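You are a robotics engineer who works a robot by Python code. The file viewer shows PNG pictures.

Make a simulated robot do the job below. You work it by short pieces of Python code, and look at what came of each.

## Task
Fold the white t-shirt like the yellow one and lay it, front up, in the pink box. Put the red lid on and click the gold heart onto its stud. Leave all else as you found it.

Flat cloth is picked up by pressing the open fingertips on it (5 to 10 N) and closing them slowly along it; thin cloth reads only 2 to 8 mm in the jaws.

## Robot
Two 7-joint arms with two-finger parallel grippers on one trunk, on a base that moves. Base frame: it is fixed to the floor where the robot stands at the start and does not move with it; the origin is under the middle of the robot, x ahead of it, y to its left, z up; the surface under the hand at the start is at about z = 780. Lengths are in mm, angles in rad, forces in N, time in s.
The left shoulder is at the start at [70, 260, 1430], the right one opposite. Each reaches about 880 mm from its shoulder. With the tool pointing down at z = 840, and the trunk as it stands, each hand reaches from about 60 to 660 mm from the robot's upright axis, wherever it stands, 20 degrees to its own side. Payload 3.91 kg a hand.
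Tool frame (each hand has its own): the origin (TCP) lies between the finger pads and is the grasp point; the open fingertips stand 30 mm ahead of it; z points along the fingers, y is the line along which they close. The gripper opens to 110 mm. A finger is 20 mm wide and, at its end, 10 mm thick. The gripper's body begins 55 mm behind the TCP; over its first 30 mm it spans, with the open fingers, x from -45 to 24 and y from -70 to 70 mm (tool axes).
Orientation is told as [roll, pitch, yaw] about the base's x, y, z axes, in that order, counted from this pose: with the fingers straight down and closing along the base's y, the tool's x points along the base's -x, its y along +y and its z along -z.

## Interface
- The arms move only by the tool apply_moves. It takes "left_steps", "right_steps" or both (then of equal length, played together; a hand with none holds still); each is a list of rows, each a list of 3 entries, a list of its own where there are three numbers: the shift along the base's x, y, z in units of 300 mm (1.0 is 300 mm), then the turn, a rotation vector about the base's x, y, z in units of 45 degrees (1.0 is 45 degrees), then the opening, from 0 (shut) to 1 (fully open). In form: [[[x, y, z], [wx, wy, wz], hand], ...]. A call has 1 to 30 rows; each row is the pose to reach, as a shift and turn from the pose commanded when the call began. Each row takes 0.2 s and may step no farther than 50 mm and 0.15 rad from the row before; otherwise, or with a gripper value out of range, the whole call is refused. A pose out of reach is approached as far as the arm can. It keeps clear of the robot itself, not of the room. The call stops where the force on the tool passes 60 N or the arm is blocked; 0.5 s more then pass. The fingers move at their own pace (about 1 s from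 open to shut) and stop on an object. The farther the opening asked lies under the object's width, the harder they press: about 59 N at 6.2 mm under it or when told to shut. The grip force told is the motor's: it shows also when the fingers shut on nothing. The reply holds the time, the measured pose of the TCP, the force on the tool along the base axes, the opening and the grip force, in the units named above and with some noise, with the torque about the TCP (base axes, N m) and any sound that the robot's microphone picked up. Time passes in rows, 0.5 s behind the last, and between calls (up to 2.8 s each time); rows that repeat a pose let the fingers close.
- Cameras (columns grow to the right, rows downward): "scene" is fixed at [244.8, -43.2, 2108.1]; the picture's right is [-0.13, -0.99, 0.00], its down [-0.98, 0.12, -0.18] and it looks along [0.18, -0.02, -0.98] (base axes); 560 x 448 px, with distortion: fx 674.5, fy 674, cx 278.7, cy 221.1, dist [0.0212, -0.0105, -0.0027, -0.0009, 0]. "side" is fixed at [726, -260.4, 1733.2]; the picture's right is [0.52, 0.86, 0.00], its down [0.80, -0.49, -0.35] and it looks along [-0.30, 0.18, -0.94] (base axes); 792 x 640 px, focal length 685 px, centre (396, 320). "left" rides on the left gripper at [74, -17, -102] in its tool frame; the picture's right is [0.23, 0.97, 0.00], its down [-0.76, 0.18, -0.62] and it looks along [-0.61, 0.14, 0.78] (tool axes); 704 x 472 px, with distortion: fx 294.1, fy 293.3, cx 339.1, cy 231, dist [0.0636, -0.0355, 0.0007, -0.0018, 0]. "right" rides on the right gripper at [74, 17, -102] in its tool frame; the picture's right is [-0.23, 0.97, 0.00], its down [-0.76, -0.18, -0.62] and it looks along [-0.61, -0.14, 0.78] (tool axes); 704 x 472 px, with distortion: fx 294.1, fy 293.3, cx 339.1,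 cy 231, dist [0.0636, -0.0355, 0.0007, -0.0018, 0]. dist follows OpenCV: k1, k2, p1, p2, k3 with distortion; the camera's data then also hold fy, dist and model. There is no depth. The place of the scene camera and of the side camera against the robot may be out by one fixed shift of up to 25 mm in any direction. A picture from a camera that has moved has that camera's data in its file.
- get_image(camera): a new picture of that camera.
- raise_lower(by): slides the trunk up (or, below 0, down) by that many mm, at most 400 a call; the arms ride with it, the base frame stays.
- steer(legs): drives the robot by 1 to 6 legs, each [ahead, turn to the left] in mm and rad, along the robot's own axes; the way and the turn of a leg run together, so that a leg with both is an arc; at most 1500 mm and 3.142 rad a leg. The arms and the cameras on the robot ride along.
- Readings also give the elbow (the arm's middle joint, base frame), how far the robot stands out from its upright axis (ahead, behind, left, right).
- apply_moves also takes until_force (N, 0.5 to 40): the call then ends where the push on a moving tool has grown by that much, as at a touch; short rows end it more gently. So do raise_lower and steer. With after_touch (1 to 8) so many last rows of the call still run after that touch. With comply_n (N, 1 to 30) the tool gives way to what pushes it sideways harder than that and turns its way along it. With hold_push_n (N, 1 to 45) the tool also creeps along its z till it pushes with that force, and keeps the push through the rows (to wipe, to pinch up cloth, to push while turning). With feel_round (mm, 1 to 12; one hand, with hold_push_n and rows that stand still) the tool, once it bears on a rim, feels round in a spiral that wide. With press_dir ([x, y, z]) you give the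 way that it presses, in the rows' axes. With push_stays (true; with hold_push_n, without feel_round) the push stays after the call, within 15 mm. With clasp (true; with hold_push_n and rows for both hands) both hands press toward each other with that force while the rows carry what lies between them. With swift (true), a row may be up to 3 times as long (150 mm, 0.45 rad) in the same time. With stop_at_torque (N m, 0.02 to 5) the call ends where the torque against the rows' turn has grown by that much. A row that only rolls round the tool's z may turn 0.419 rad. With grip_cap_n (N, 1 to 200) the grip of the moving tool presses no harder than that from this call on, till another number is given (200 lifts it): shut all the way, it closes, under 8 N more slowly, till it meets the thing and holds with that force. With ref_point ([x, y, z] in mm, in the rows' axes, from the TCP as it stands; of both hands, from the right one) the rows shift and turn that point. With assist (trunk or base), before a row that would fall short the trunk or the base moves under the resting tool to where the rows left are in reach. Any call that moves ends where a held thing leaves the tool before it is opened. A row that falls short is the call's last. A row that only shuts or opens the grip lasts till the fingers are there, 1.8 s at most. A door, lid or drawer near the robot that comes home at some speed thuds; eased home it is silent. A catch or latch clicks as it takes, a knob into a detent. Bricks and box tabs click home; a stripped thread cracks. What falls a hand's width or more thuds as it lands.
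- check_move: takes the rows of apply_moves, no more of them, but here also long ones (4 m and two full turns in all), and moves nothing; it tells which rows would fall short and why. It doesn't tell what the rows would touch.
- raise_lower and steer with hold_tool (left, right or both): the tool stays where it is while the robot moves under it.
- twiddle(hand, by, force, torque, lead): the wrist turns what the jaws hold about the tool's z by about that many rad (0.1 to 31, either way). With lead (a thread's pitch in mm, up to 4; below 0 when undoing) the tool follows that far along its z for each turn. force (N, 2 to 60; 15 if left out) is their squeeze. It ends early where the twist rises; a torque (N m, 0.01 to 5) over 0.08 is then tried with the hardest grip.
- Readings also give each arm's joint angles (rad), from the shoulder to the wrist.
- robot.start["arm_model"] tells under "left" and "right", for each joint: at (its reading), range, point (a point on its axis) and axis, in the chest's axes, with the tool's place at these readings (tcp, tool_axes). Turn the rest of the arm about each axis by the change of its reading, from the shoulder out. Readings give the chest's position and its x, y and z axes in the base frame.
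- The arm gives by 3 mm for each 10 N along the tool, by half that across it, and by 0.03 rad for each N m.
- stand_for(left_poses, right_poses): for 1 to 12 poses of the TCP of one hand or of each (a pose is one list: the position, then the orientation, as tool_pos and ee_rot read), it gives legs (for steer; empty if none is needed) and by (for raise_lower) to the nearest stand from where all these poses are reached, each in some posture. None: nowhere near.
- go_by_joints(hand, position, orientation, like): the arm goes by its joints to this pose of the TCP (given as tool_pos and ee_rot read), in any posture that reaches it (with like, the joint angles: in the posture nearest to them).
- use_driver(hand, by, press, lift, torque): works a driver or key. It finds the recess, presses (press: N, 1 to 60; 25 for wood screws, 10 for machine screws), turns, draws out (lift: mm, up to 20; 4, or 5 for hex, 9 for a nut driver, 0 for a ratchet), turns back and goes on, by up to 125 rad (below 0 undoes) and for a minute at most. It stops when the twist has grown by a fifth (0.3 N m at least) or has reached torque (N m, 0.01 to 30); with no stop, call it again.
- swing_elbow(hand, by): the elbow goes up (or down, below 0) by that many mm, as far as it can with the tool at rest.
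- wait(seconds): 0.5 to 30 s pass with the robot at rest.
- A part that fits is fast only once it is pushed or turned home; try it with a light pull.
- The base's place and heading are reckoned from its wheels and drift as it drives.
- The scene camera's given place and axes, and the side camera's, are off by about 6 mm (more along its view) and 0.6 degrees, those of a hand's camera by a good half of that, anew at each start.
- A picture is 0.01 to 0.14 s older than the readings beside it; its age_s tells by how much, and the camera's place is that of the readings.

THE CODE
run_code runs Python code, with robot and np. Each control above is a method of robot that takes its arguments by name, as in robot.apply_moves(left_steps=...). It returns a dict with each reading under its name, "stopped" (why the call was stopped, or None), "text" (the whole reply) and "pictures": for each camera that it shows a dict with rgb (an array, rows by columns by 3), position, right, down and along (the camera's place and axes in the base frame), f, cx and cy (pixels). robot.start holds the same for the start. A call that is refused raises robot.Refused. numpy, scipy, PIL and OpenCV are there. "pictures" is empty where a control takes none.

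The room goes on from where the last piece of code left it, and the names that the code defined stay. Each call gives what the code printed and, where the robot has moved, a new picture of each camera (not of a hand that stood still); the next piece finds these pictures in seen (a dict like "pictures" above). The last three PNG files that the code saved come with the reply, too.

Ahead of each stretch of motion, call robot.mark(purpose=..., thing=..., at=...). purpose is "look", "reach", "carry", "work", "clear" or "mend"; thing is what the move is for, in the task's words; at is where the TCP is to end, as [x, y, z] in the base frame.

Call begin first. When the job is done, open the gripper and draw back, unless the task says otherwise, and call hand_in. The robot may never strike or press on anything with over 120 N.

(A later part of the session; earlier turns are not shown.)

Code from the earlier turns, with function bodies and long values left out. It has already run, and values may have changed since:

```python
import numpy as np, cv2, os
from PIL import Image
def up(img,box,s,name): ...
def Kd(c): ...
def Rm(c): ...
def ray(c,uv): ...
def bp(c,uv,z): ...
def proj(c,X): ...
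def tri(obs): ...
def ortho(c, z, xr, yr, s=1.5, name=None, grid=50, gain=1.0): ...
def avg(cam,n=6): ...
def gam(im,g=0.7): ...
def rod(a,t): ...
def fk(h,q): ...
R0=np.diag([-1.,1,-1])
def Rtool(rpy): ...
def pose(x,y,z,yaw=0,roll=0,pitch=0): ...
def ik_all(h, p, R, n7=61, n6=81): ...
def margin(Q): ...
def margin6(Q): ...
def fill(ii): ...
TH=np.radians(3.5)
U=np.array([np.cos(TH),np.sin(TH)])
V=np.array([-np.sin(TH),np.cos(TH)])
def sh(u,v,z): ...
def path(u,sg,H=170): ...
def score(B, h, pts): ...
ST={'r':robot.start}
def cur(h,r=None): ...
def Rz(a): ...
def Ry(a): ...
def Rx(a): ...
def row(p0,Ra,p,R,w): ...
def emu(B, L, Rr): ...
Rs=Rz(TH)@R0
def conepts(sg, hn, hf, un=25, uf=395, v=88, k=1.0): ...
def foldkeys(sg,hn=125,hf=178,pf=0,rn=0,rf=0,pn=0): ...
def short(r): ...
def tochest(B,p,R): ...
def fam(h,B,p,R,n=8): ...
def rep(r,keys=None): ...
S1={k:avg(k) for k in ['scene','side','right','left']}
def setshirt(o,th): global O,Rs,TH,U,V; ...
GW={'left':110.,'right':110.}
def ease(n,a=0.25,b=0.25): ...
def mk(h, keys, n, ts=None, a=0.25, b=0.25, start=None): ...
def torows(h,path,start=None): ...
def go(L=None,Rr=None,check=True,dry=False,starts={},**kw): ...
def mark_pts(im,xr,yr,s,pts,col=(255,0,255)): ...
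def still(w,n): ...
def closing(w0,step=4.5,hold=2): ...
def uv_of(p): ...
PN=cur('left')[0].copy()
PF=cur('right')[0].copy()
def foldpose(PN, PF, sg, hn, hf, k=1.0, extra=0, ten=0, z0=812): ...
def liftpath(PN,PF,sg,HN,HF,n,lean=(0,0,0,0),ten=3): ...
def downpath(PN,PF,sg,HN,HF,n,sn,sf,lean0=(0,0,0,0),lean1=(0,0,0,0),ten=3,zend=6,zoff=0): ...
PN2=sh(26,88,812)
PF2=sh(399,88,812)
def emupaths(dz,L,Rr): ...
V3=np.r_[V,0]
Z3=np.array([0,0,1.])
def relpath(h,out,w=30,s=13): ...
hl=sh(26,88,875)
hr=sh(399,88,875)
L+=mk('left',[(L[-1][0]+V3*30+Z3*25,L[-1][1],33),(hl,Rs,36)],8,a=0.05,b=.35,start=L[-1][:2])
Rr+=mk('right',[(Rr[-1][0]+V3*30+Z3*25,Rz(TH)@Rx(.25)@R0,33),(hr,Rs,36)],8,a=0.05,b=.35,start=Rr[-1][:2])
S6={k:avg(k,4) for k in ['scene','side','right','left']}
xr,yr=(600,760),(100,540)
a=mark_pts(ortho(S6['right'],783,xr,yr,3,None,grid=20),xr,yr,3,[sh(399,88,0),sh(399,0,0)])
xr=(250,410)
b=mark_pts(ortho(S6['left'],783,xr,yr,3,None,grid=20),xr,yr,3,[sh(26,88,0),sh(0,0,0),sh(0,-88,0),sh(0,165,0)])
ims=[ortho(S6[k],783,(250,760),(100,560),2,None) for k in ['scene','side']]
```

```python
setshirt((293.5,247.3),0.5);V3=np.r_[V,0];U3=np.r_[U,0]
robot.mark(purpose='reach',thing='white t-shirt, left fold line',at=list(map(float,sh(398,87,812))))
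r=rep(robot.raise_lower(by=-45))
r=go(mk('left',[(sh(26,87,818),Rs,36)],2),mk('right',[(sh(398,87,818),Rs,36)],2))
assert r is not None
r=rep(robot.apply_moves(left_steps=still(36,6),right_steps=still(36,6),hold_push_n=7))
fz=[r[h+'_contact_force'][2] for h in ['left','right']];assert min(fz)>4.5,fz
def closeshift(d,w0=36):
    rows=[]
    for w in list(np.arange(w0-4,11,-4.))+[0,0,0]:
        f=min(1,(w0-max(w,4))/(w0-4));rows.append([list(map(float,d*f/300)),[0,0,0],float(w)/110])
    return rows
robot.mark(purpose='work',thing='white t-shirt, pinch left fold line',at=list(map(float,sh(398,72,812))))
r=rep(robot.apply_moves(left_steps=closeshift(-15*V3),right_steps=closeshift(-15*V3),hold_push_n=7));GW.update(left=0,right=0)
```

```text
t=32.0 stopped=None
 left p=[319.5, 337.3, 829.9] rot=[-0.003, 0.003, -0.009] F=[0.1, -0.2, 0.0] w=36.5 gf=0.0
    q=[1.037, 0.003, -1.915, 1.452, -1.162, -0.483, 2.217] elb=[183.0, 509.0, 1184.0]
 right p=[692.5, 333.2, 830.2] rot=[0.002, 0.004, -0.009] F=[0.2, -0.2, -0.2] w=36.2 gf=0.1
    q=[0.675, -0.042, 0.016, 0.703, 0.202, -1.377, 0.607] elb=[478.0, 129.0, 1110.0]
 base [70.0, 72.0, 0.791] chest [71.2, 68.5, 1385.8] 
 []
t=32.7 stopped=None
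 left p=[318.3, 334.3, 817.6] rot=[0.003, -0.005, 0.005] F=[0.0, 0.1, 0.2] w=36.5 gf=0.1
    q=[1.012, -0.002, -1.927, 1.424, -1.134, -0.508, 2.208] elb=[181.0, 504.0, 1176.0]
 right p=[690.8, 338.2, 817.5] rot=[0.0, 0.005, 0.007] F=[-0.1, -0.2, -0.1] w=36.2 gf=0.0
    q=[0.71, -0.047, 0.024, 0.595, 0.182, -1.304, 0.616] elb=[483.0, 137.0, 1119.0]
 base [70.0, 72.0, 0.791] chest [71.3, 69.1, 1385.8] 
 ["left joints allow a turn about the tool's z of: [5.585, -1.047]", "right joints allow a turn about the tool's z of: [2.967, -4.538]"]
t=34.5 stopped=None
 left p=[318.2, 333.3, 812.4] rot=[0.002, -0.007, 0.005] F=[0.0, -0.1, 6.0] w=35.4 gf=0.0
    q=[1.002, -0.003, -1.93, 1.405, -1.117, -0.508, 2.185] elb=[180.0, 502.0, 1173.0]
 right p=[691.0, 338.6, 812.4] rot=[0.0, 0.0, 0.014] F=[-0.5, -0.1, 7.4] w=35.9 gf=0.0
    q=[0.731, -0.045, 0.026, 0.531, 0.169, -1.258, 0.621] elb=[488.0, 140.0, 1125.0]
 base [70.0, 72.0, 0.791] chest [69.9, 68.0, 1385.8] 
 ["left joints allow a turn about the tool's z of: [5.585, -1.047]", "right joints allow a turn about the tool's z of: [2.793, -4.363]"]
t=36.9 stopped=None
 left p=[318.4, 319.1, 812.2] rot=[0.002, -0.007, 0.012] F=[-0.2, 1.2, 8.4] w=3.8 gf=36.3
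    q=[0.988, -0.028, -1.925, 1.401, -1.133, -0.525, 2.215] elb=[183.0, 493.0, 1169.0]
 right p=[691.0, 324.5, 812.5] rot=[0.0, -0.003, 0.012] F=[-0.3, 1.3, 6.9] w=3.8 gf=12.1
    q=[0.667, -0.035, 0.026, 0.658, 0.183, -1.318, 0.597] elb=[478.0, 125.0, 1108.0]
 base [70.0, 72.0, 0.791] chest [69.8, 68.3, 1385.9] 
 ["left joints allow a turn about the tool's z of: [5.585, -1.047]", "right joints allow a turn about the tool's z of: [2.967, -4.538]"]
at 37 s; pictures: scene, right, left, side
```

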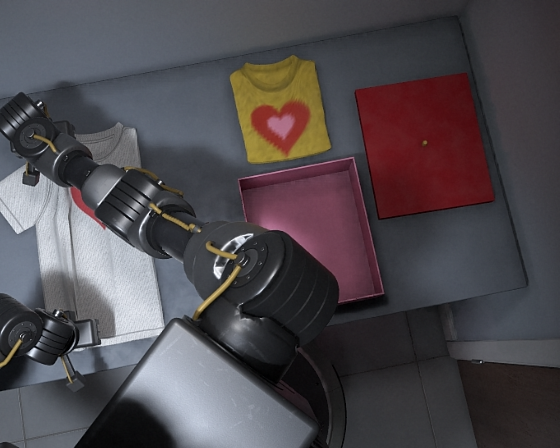

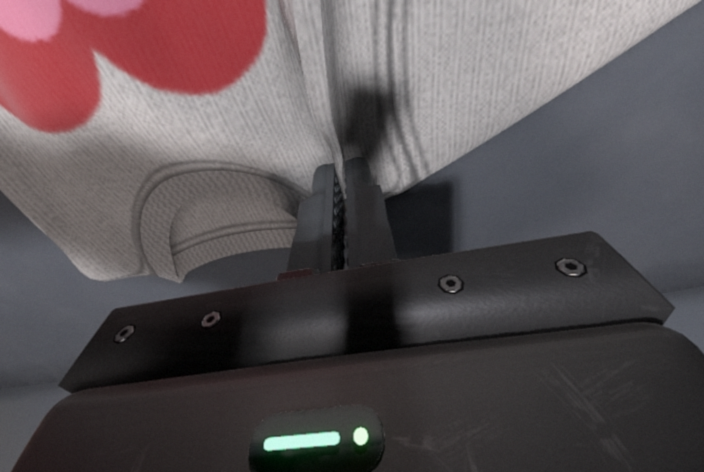

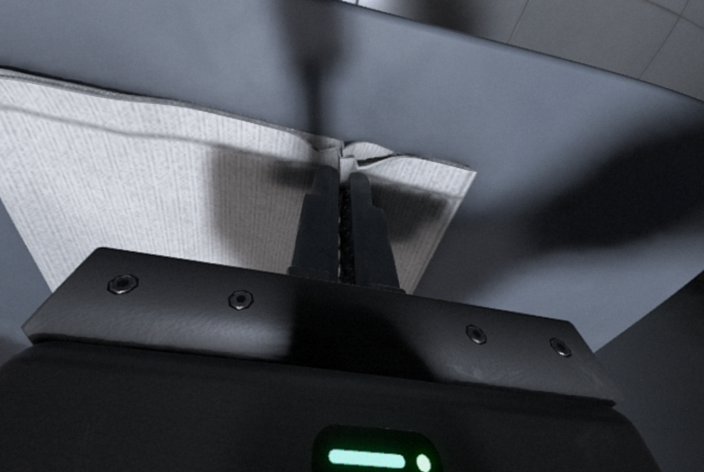

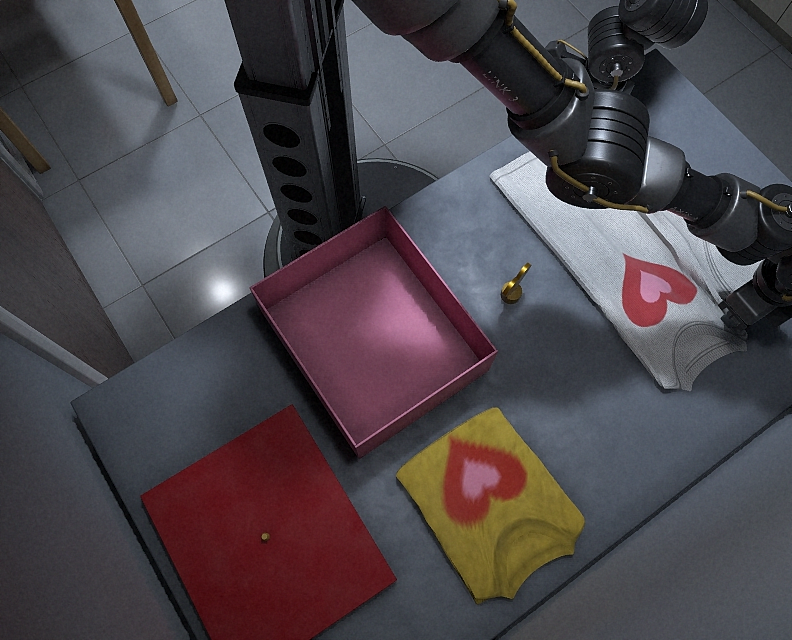

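```python
PN=cur('left')[0].copy();PF=cur('right')[0].copy()
def ridge(PN,PF,sg,hn,hf,dn,df,lean,ten=3,z0=812,zadd=0):
    e=(PF-PN)[:2];Ln=np.linalg.norm(e);e/=Ln;nin=-sg*np.array([-e[1],e[0]])
    phi=np.arcsin((hf-hn)/Ln);dirn=nin*np.cos(phi)-e*np.sin(phi)
    a=np.r_[PN[:2]+dn*dirn,z0+hn];b=np.r_[PF[:2]+df*dirn,z0+hf]
    m=(a+b)/2;d=(b-a)/np.linalg.norm(b-a);a=m-d*(Ln+ten)/2;b=m+d*(Ln+ten)/2
    yaw=np.arctan2(d[1],d[0]);pit=np.arcsin(d[2]);pn,rn,pf,rf=np.radians(lean)
    Ra=Rz(yaw)@Ry(-pit-pn)@Rx(-rn)@R0;Rb=Rz(yaw)@Ry(-pit-pf)@Rx(-rf)@R0
    return (a+[0,0,zadd-25]-25*Ra[:,2],Ra,0),(b+[0,0,zadd-25]-25*Rb[:,2],Rb,0)
def lift2(HN,HF,lean,n=13):
    out=[ridge(PN,PF,1,HN*t,HF*t,HN*t*(.93+.06*t**2),HF*t*(.93+.06*t**2),np.array(lean)*t,3*min(1,3*t),zadd=2.5*min(1,4*t)) for t in ease(n,.25,.3)]
    return [o[0] for o in out],[o[1] for o in out]
for lean in [(0,8,3,0),(0,12,6,0),(0,15,8,0),(0,15,10,-5),(0,20,12,-8)]:
    L,Rr=lift2(130,174,lean)
    c=robot.check_move(left_steps=torows('left',L),right_steps=torows('right',Rr));print(lean,short(c))
    if 'every row' in c['text']: break
else: raise SystemExit
LEAN=lean
robot.mark(purpose='work',thing='white t-shirt, fold left side under',at=list(map(float,Rr[-1][0])))
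r=go(L,Rr,grip_cap_n=45)
S7={k:avg(k,4) for k in ['scene','side','right','left']}
up(gam(S7['left']['rgb'],.7),(230,20,470,250),4.5,'a.png');up(gam(S7['right']['rgb'],.7),(200,0,480,230),4,'b.png')
```

```text
(0, 8, 3, 0) right: row 12, 13 (row 12: joint 6  ; short by 7.0 mm and 0.0
(0, 12, 6, 0) every row is in reach
t=39.9 stopped=None
 left p=[301.9, 197.2, 941.1] rot=[-0.211, -0.113, -0.106] F=[0.8, 0.2, -0.2] w=3.8 gf=36.2
    q=[1.14, -0.122, -1.859, 1.897, -1.227, -0.485, 2.608] elb=[227.0, 485.0, 1222.0]
 right p=[668.6, 152.0, 984.2] rot=[-0.002, -0.215, -0.098] F=[-0.7, 0.5, -1.2] w=3.0 gf=58.8
    q=[0.222, 0.297, -0.131, 1.922, 0.33, -2.009, 0.679] elb=[458.0, -64.0, 1038.0]
 base [70.0, 72.0, 0.791] chest [71.7, 68.7, 1385.3] 
 ["left joints allow a turn about the tool's z of: [5.76, -0.349]", "right joints allow a turn about the tool's z of: [2.269, -0.349]"]
at 40 s; pictures: scene, right, left, side, a.png, b.png
```

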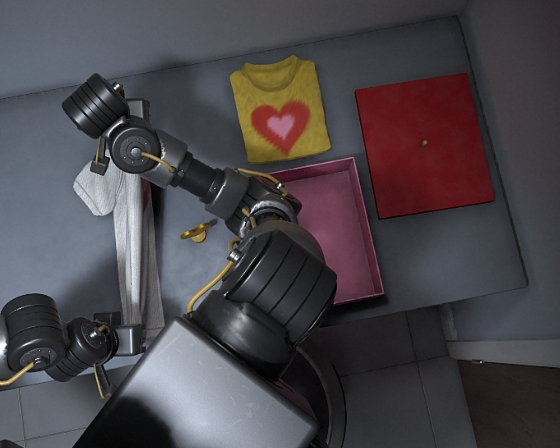

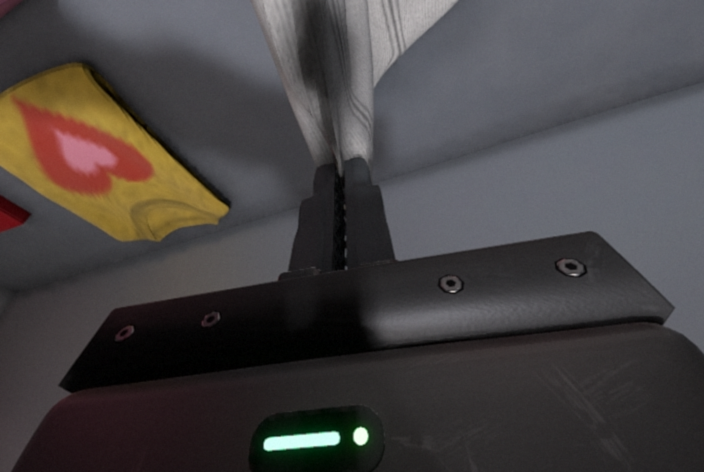

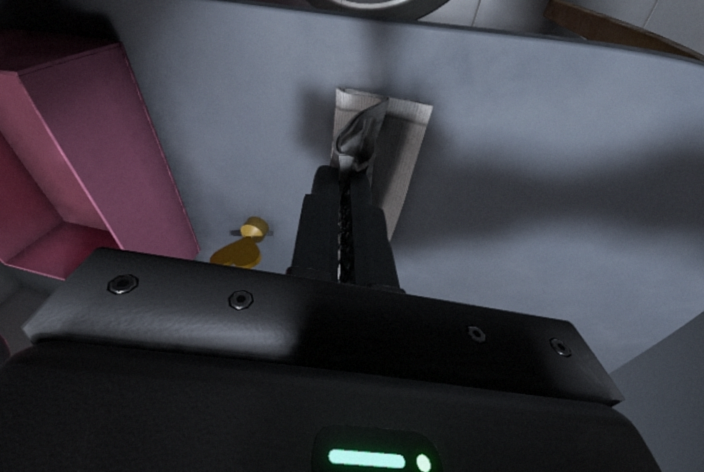

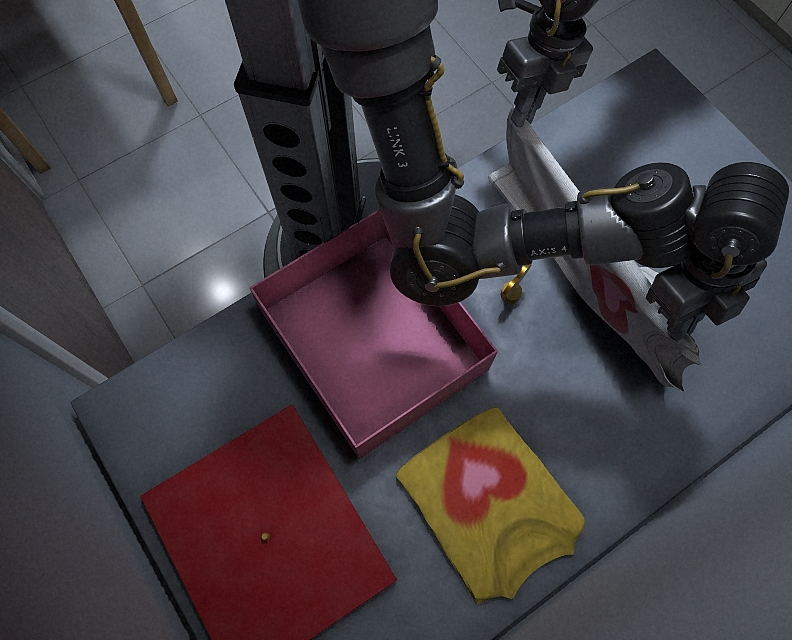

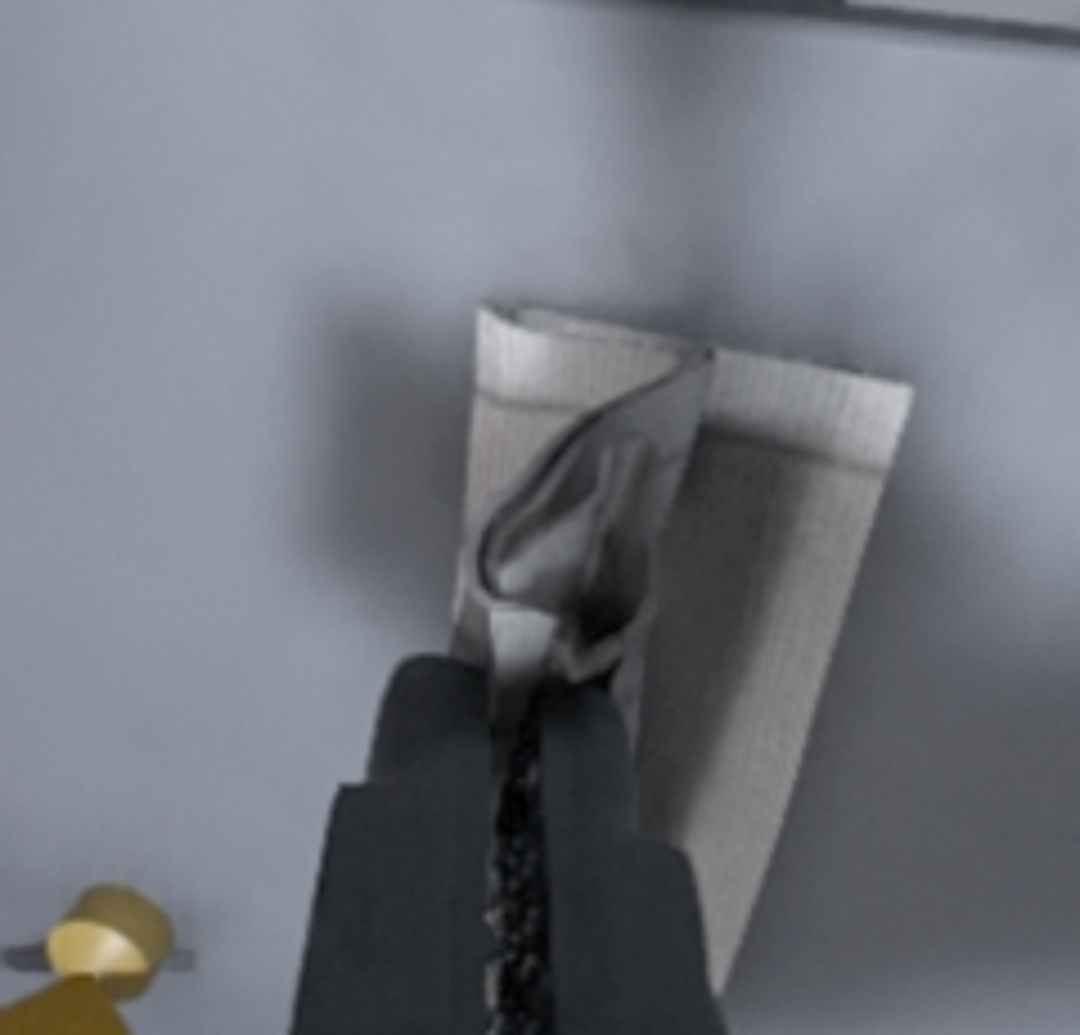

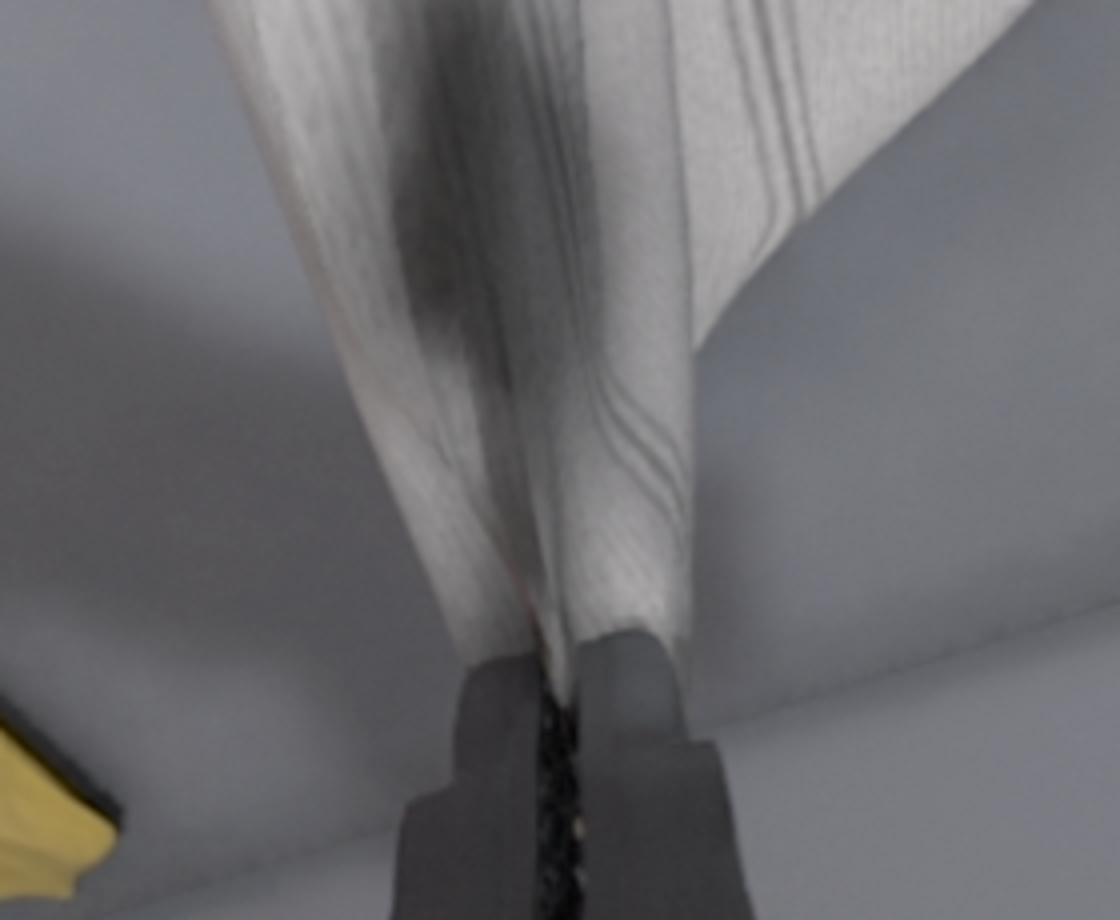

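```python
up(gam(S7['scene']['rgb'],.8),(55,130,195,270),8,'a.png')
ims=[ortho(S7['scene'],783,(480,740),(100,400),3,None,grid=20),ortho(S7['right'],783,(480,740),(100,400),3,None,grid=20)];Image.fromarray(np.hstack(ims)).save('b.png')
```

```text
at 40 s; pictures: a.png, b.png
```

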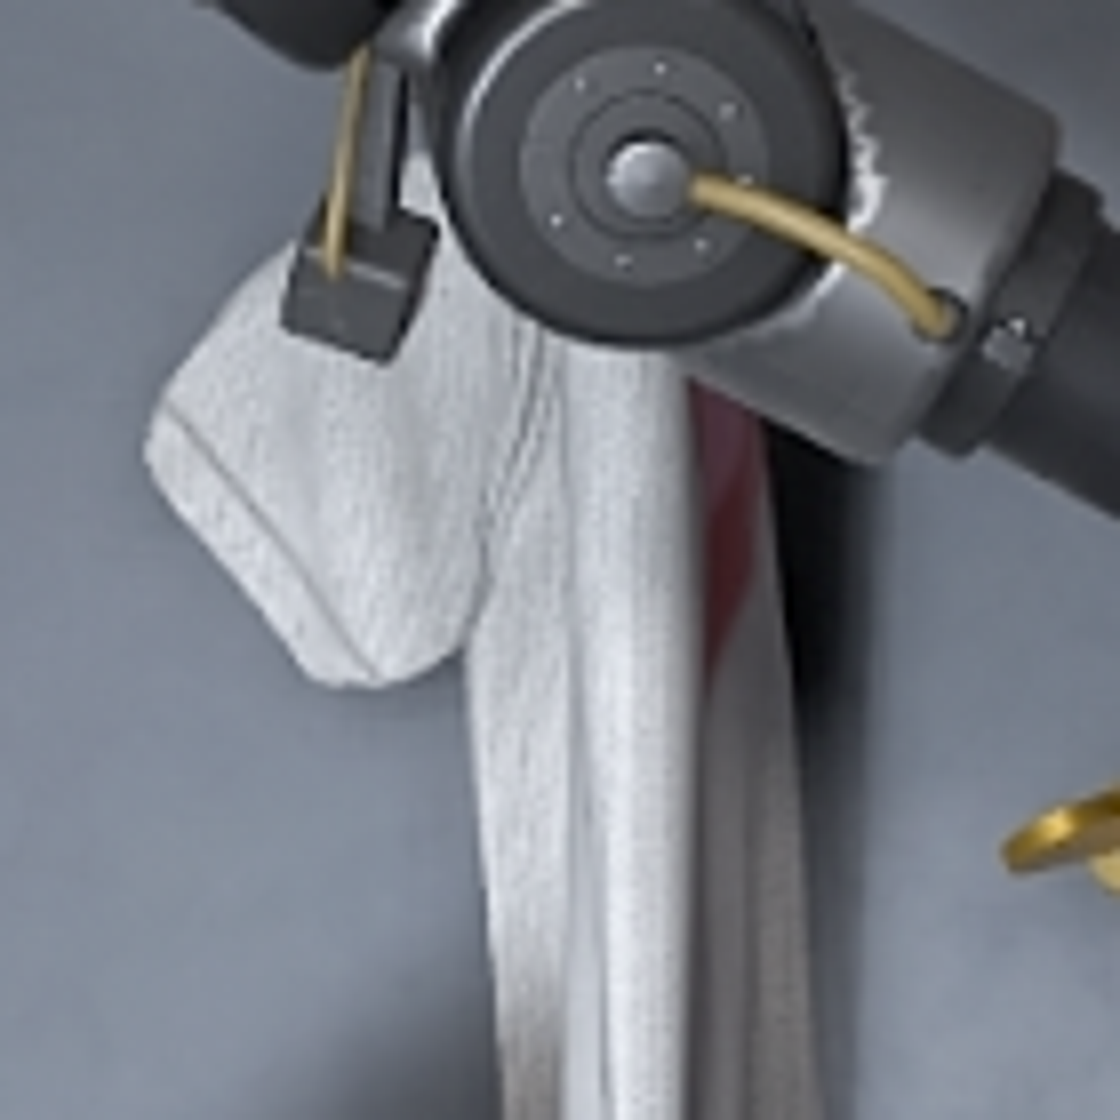

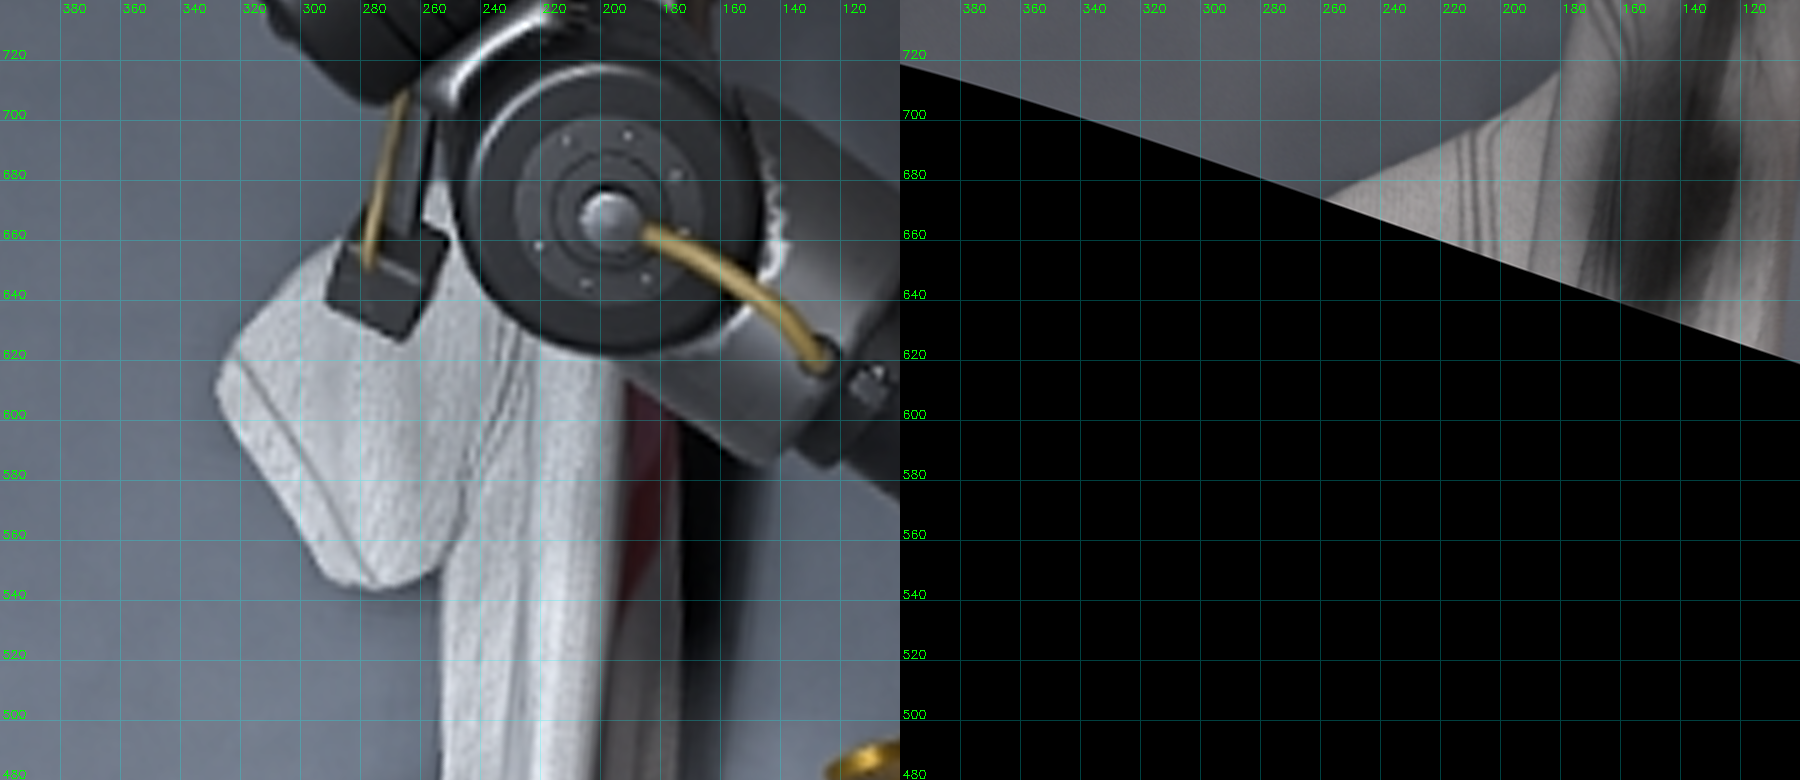

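```python
def down2(lean1,n=16):
    out=[]
    for s in ease(n,.2,.3):
        hf=174*(1-s);hn=130*(1-s)
        df=np.interp(hf,[0,140,160,174],[-1,150,168,172]);dn=np.interp(hn,[0,105,120,130],[-1,113,126,129])
        out.append(ridge(PN,PF,1,hn,hf,dn,df,np.array(LEAN)*(1-s)+np.array(lean1)*s*s,3,zadd=6.5*s))
    return [o[0] for o in out],[o[1] for o in out]
for lean1 in [(0,20,0,10),(0,20,0,5),(0,20,0,0),(0,10,3,0)]:
    L,Rr=down2(lean1)
    ex=lambda W:W+[(W[-1][0]+V3*14,W[-1][1],30),(W[-1][0]+V3*16+Z3*28,W[-1][1],30)]
    c=robot.check_move(left_steps=torows('left',ex(L)),right_steps=torows('right',ex(Rr)));print(lean1,short(c))
    if 'every row' in c['text']: break
else: raise SystemExit
robot.mark(purpose='work',thing='white t-shirt, fold left side under',at=list(map(float,Rr[-1][0])))
r=go(L,Rr)
```

```text
(0, 20, 0, 10) right: row 17 (row 17: the arm is stretched; short by 15.0 mm and 0.0
(0, 20, 0, 5) every row is in reach
t=43.9 stopped=None
 left p=[316.1, 328.1, 817.0] rot=[-0.351, -0.005, 0.016] F=[1.1, -0.1, 0.8] w=3.8 gf=36.1
    q=[1.014, 0.133, -1.904, 1.401, -0.906, -0.161, 1.99] elb=[146.0, 541.0, 1177.0]
 right p=[692.1, 328.0, 818.5] rot=[-0.087, -0.005, 0.005] F=[-0.7, -0.6, 0.6] w=3.0 gf=59.1
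    q=[0.737, -0.035, -0.061, 0.539, 0.201, -1.335, 0.654] elb=[490.0, 140.0, 1126.0]
 base [70.0, 72.0, 0.791] chest [71.1, 68.6, 1385.4] 
 ["left joints allow a turn about the tool's z of: [5.411, -1.222]", "right joints allow a turn about the tool's z of: [2.793, -4.363]"]
at 44 s; pictures: scene, right, left, side
```

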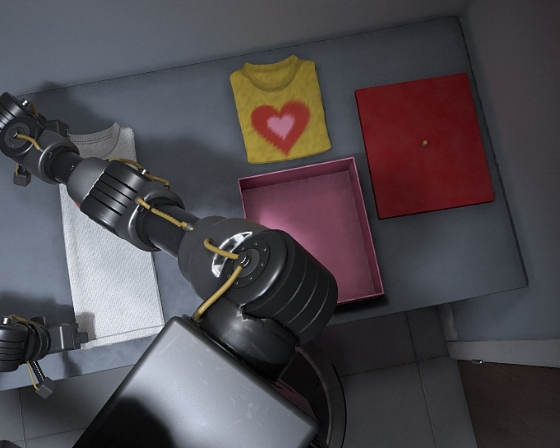

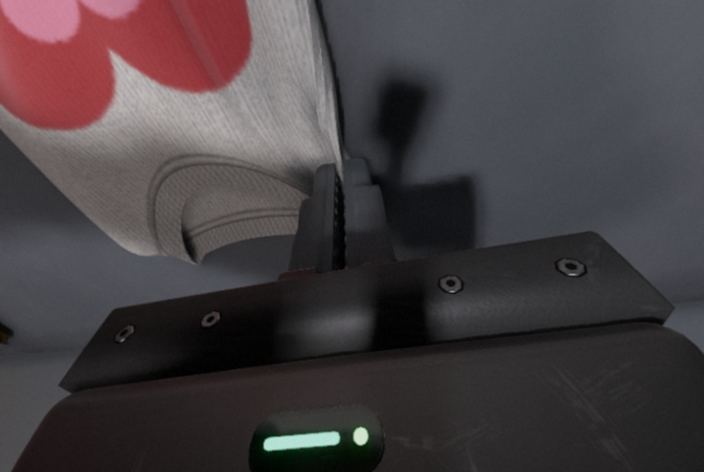

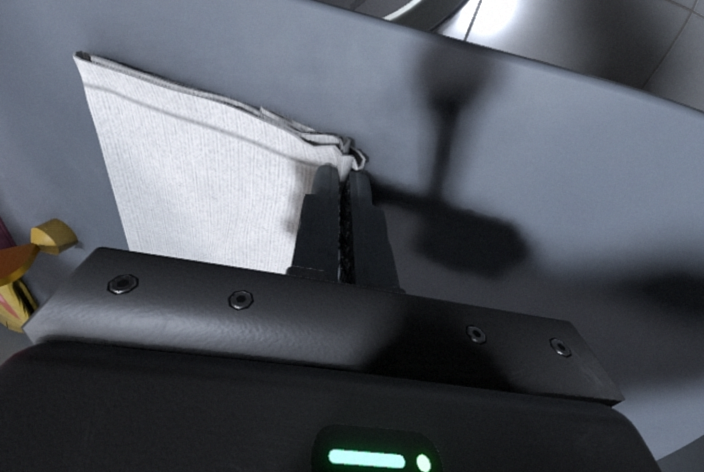

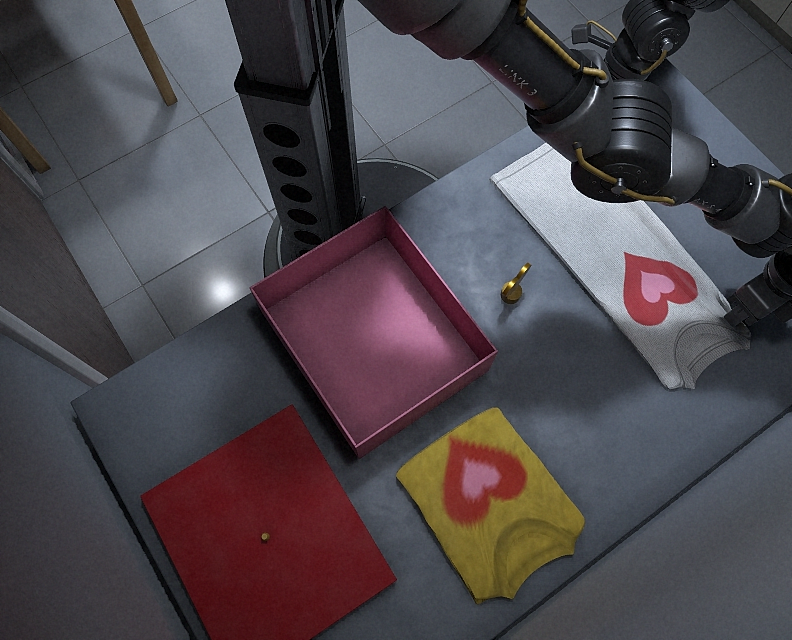

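```python
up(gam(S1['scene']['rgb'],.8),(225,145,395,325),6,'a.png');up(gam(S1['side']['rgb'],.8),(240,195,510,470),4,'b.png')
# does the check see the two hands meeting?
def pairpose(c,yaw,half=63,out=8,fwd=0):
    # c: point midway between the fingertips' pinch; yaw of the shirt's length axis
    res=[]
    for sg in [1,-1]:
        R=Rz(yaw)@Ry(-np.radians(fwd))@Rx(-sg*np.radians(out))@Rz(-sg*np.pi/2)@R0
        tip=np.array(c,float)+Rz(yaw)@[0,sg*half,0]
        res.append((tip-30*R[:,2],R))
    return res
bx,by,bth=ST['r']['robot x, y, heading']
def inbase(h1,p,R,dz=0):
    Q=Rz(bth-np.radians(h1));b=np.array([bx,by,0]);return Q@(p-b)+b+[0,0,-dz],Q@R
for half,out in [(20,0),(50,0),(63,0),(63,4),(63,8),(63,12)]:
    W={'left':[],'right':[]}
    for h in W:
        p,R=cur(h);W[h].append((p+V3*15+Z3*40,R,30))
    for z in [870,784]:
        a,b=pairpose([505,249,z],0,half,out)
        W['left'].append((*inbase(22,*a),46));W['right'].append((*inbase(22,*b),46))
    c=robot.check_move(left_steps=torows('left',W['left']),right_steps=torows('right',W['right']));print(half,out,c['text'][:400])
```

```text
20 0 left hand would fall short: row 2 (row 2: the arm would meet the other arm; short by 20.0 mm and 0.209 rad; another posture of the arm reaches the last pose; with assist the robot looks for a place from which the rows are in reach)
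right hand would fall short: row 2 (row 2: the arm would meet the other arm; short by 52.0 mm and 0.349 rad; another posture of the arm reaches the last pose; with assi
50 0 right hand would fall short: row 3 (row 3: the arm would meet the robot's body; short by 38.0 mm and 0.0 rad; another posture of the arm reaches the last pose; with assist the robot looks for a place from which the rows are in reach)
63 0 right hand would fall short: row 3 (row 3: the arm would meet the robot's body; short by 22.0 mm and 0.0 rad; another posture of the arm reaches the last pose; with assist the robot looks for a place from which the rows are in reach)
63 4 every row is in reach
63 8 every row is in reach
63 12 every row is in reach
at 44 s; pictures: scene, side, a.png, b.png
```

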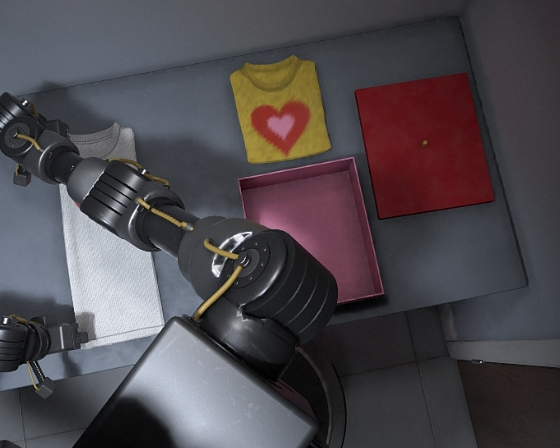

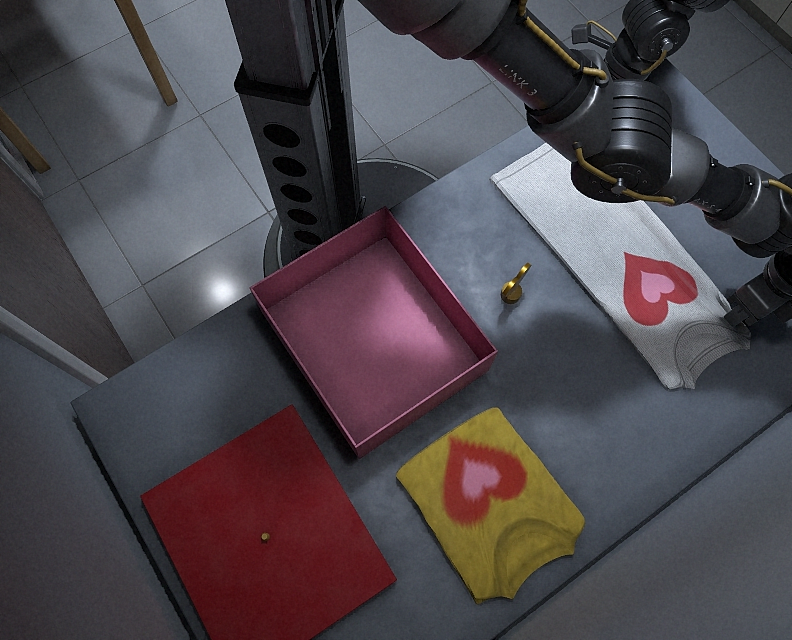

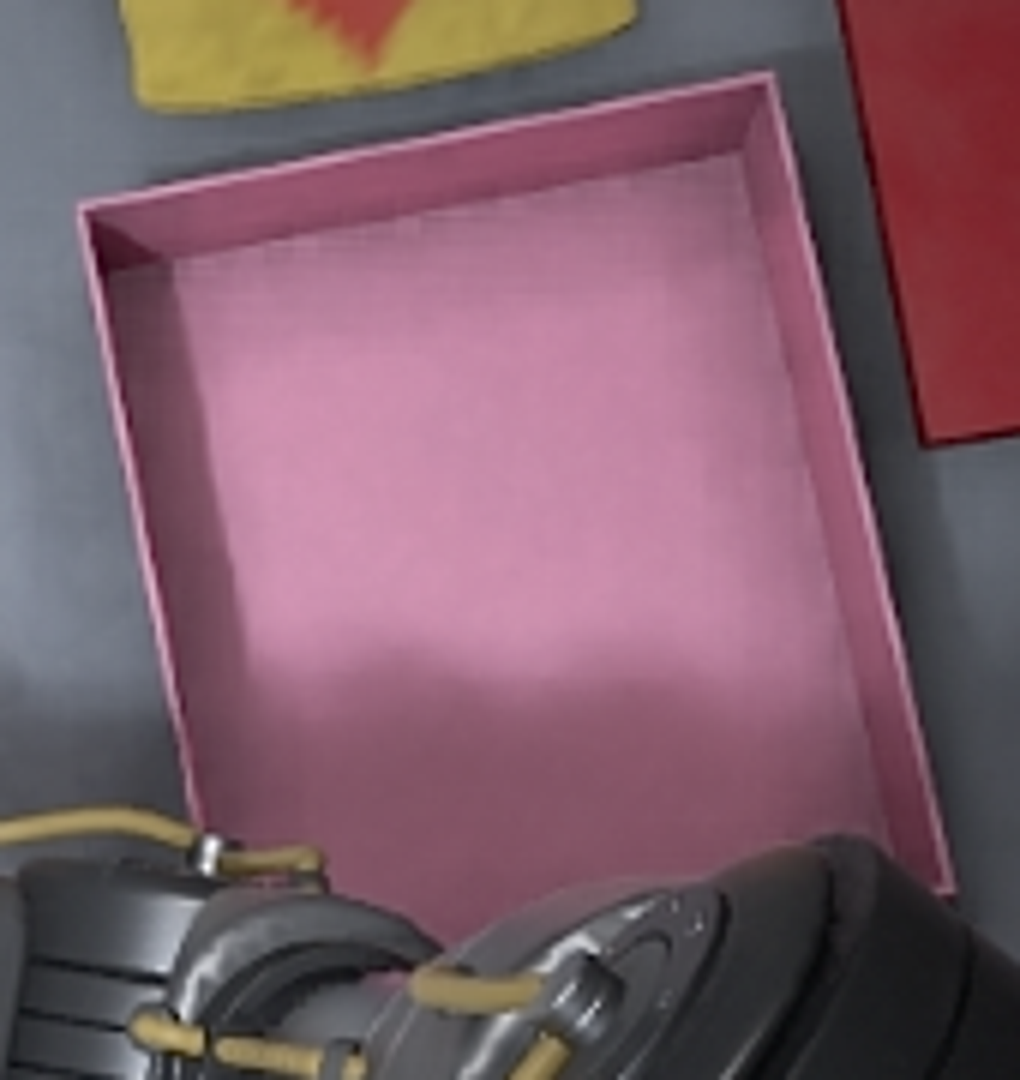

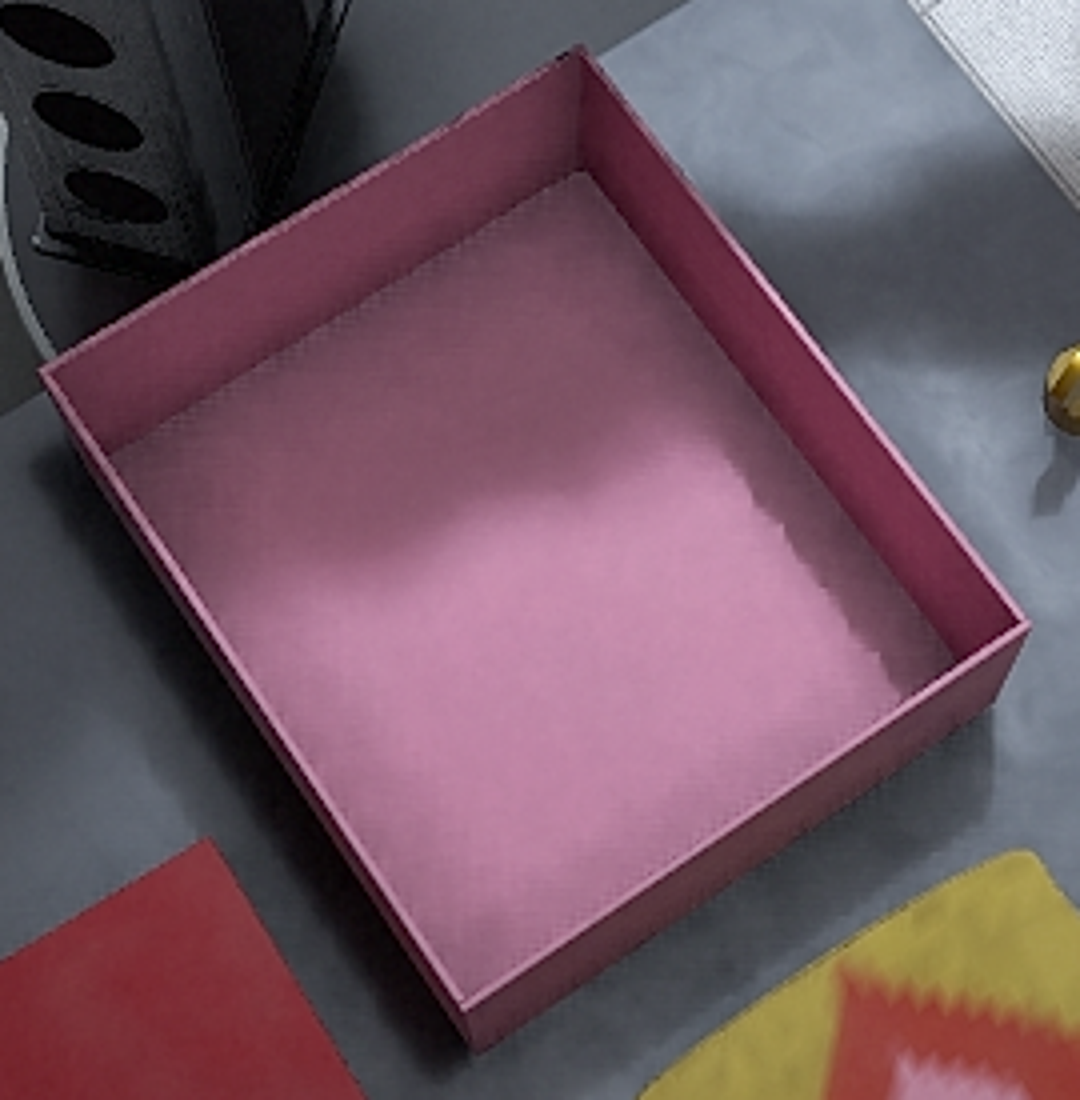

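```python
def px(o,s,p): return (o[0]+(p[0]+.5)/s-.5,o[1]+(p[1]+.5)/s-.5)
sc={'FL':px((225,145),6,(78,204)),'FR':px((225,145),6,(774,71)),'NR':px((225,145),6,(957,893)),'NL':px((170,40),4,(377,1112))}
sd={'FL':px((240,195),4,(1031,626)),'FR':px((240,195),4,(465,1011)),'NR':px((240,195),4,(40,371)),'NL':px((240,195),4,(581,44))}
BC={}
for k in sc:
    X,e=tri([(S1['scene'],sc[k]),(S1['side'],sd[k])]);BC[k]=X;print(k,X.round(1),np.round(e,1))
print([np.linalg.norm(BC[a]-BC[b]).round(1) for a,b in [('FL','FR'),('NL','NR'),('FL','NL'),('FR','NR')]],np.mean(list(BC.values()),0))
d=BC['FL']+BC['FR']-BC['NL']-BC['NR'];print(np.degrees(np.arctan2(d[1],d[0])))
def seq(h1,h2,dz,out,fw,xs,half=63,boxc=(432,-120),byaw=3):
    W={'left':[],'right':[]}
    for h in W:
        p,R=cur(h);W[h].append((p+V3*15+Z3*40,R,30))
    def add(hh,c,yaw,o,f,d):
        a,b=pairpose(c,yaw,half,o,f);W['left'].append((*inbase(hh,*a,d),46));W['right'].append((*inbase(hh,*b,d),46))
    add(h1,[505,249,860],0,out,0,dz);add(h1,[505,249,784],0,out,0,dz)
    add(h1,[505+xs*.5,249,930],0,out+3,fw*.6,dz);add(h1,[505+xs,249,1080],0,out+5,fw,dz)
    y=np.radians(byaw);e=np.array([np.cos(y),np.sin(y),0]);c=np.r_[boxc,0]
    add(h2,c+e*105+Z3*1080,y,out+5,fw,dz);add(h2,c+e*100+Z3*1000,y,out+5,fw,dz);add(h2,c+Z3*895,y,out+3,fw*.6,dz);add(h2,c-e*90+Z3*795,y,out,5,dz);add(h2,c-e*90+Z3*890,y,out,5,dz)
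    return robot.check_move(left_steps=torows('left',W['left']),right_steps=torows('right',W['right']))
for dz in [0,45]:
  for h1,h2 in [(22,-25),(18,-25),(20,-20)]:
    for out,fw,xs in [(3,20,30),(3,35,50),(0,35,70)]:
        print(dz,h1,h2,out,fw,xs,short(seq(h1,h2,dz,out,fw,xs)))
```

```text
FL [560.6  -5.2 877.7] [0.3 0.3]
FR [ 574.4 -226.8  881.9] [0.2 0.2]
NR [ 313.3 -242.9  882.3] [1.4 1.4]
NL [298.  -21.4 878.4] [1.5 1.5]
[np.float64(222.1), np.float64(222.1), np.float64(263.1), np.float64(261.7)] [ 436.58016294 -124.10582932  880.08699278]
3.5326056222834348
0 22 -25 3 20 30 every row is in reach
0 22 -25 3 35 50 every row is in reach
0 22 -25 0 35 70 every row is in reach
0 18 -25 3 20 30 every row is in reach
0 18 -25 3 35 50 every row is in reach
0 18 -25 0 35 70 right: row 3, 5, 6, 7 (row 3: the arm would meet the robot's body; short by 57.0 mm and 0.0
0 20 -20 3 20 30 every row is in reach
0 20 -20 3 35 50 every row is in reach
0 20 -20 0 35 70 every row is in reach
45 22 -25 3 20 30 every row is in reach
45 22 -25 3 35 50 every row is in reach
45 22 -25 0 35 70 every row is in reach
45 18 -25 3 20 30 every row is in reach
45 18 -25 3 35 50 every row is in reach
45 18 -25 0 35 70 every row is in reach
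45 20 -20 3 20 30 every row is in reach
45 20 -20 3 35 50 every row is in reach
45 20 -20 0 35 70 every row is in reach
at 44 s; pictures: scene, side
```

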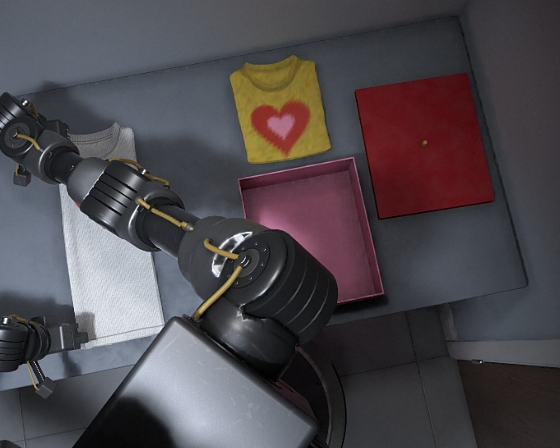

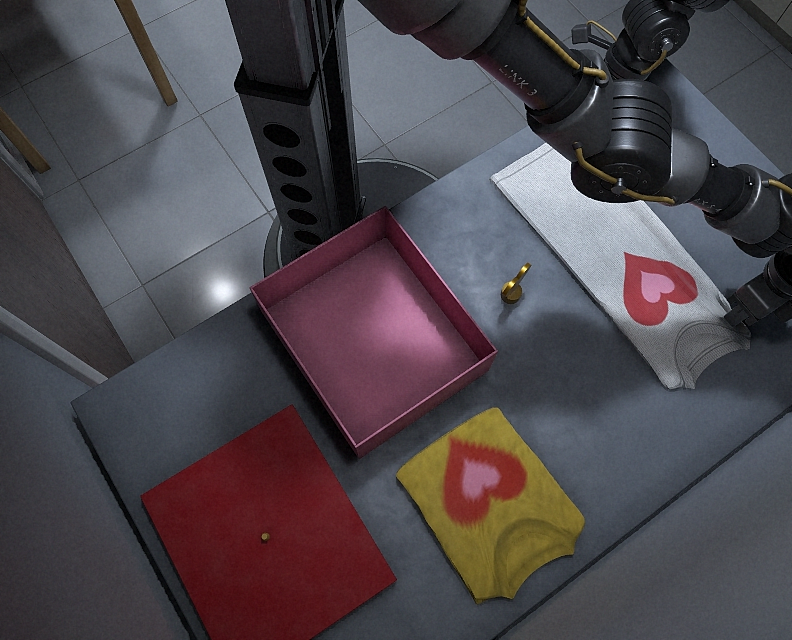

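```python
def toolcam(h,c,r=None):
    p,R=cur(h,r);d=dict(c);d['position']=R.T@(np.array(c['position'])-p)
    for k in ['right','down','along']: d[k]=R.T@np.array(c[k])
    return d
def toolview(h,c,xp,name=None,r=None):
    d=toolcam(h,c,r);s=6
    ys=np.arange(-90,90,1/s);zs=np.arange(-90,45,1/s);Y,Zz=np.meshgrid(ys,zs)
    uv=proj(d,np.c_[np.full(Y.size,xp),Y.ravel(),Zz.ravel()]).astype(np.float32)
    im=gam(cv2.remap(c['rgb'],uv[:,0].reshape(Y.shape),uv[:,1].reshape(Y.shape),cv2.INTER_CUBIC),.6);ov=im.copy()
    for y in range(-90,90,10): cv2.line(ov,((y+90)*s,0),((y+90)*s,999),(0,255,255),1);cv2.putText(im,str(y),((y+90)*s+2,12),0,.4,(0,255,0))
    for z in range(-90,45,10): cv2.line(ov,(0,(z+90)*s),(1999,(z+90)*s),(0,255,255),1);cv2.putText(im,str(z),(2,(z+90)*s-2),0,.4,(0,255,0))
    im=cv2.addWeighted(im,.8,ov,.2,0)
    if name: Image.fromarray(im).save(name)
    return im
toolview('right',avg('right',3),10,'a.png');toolview('right',avg('right',3),24,'b.png');
```

```text
at 44 s; pictures: a.png, b.png
```

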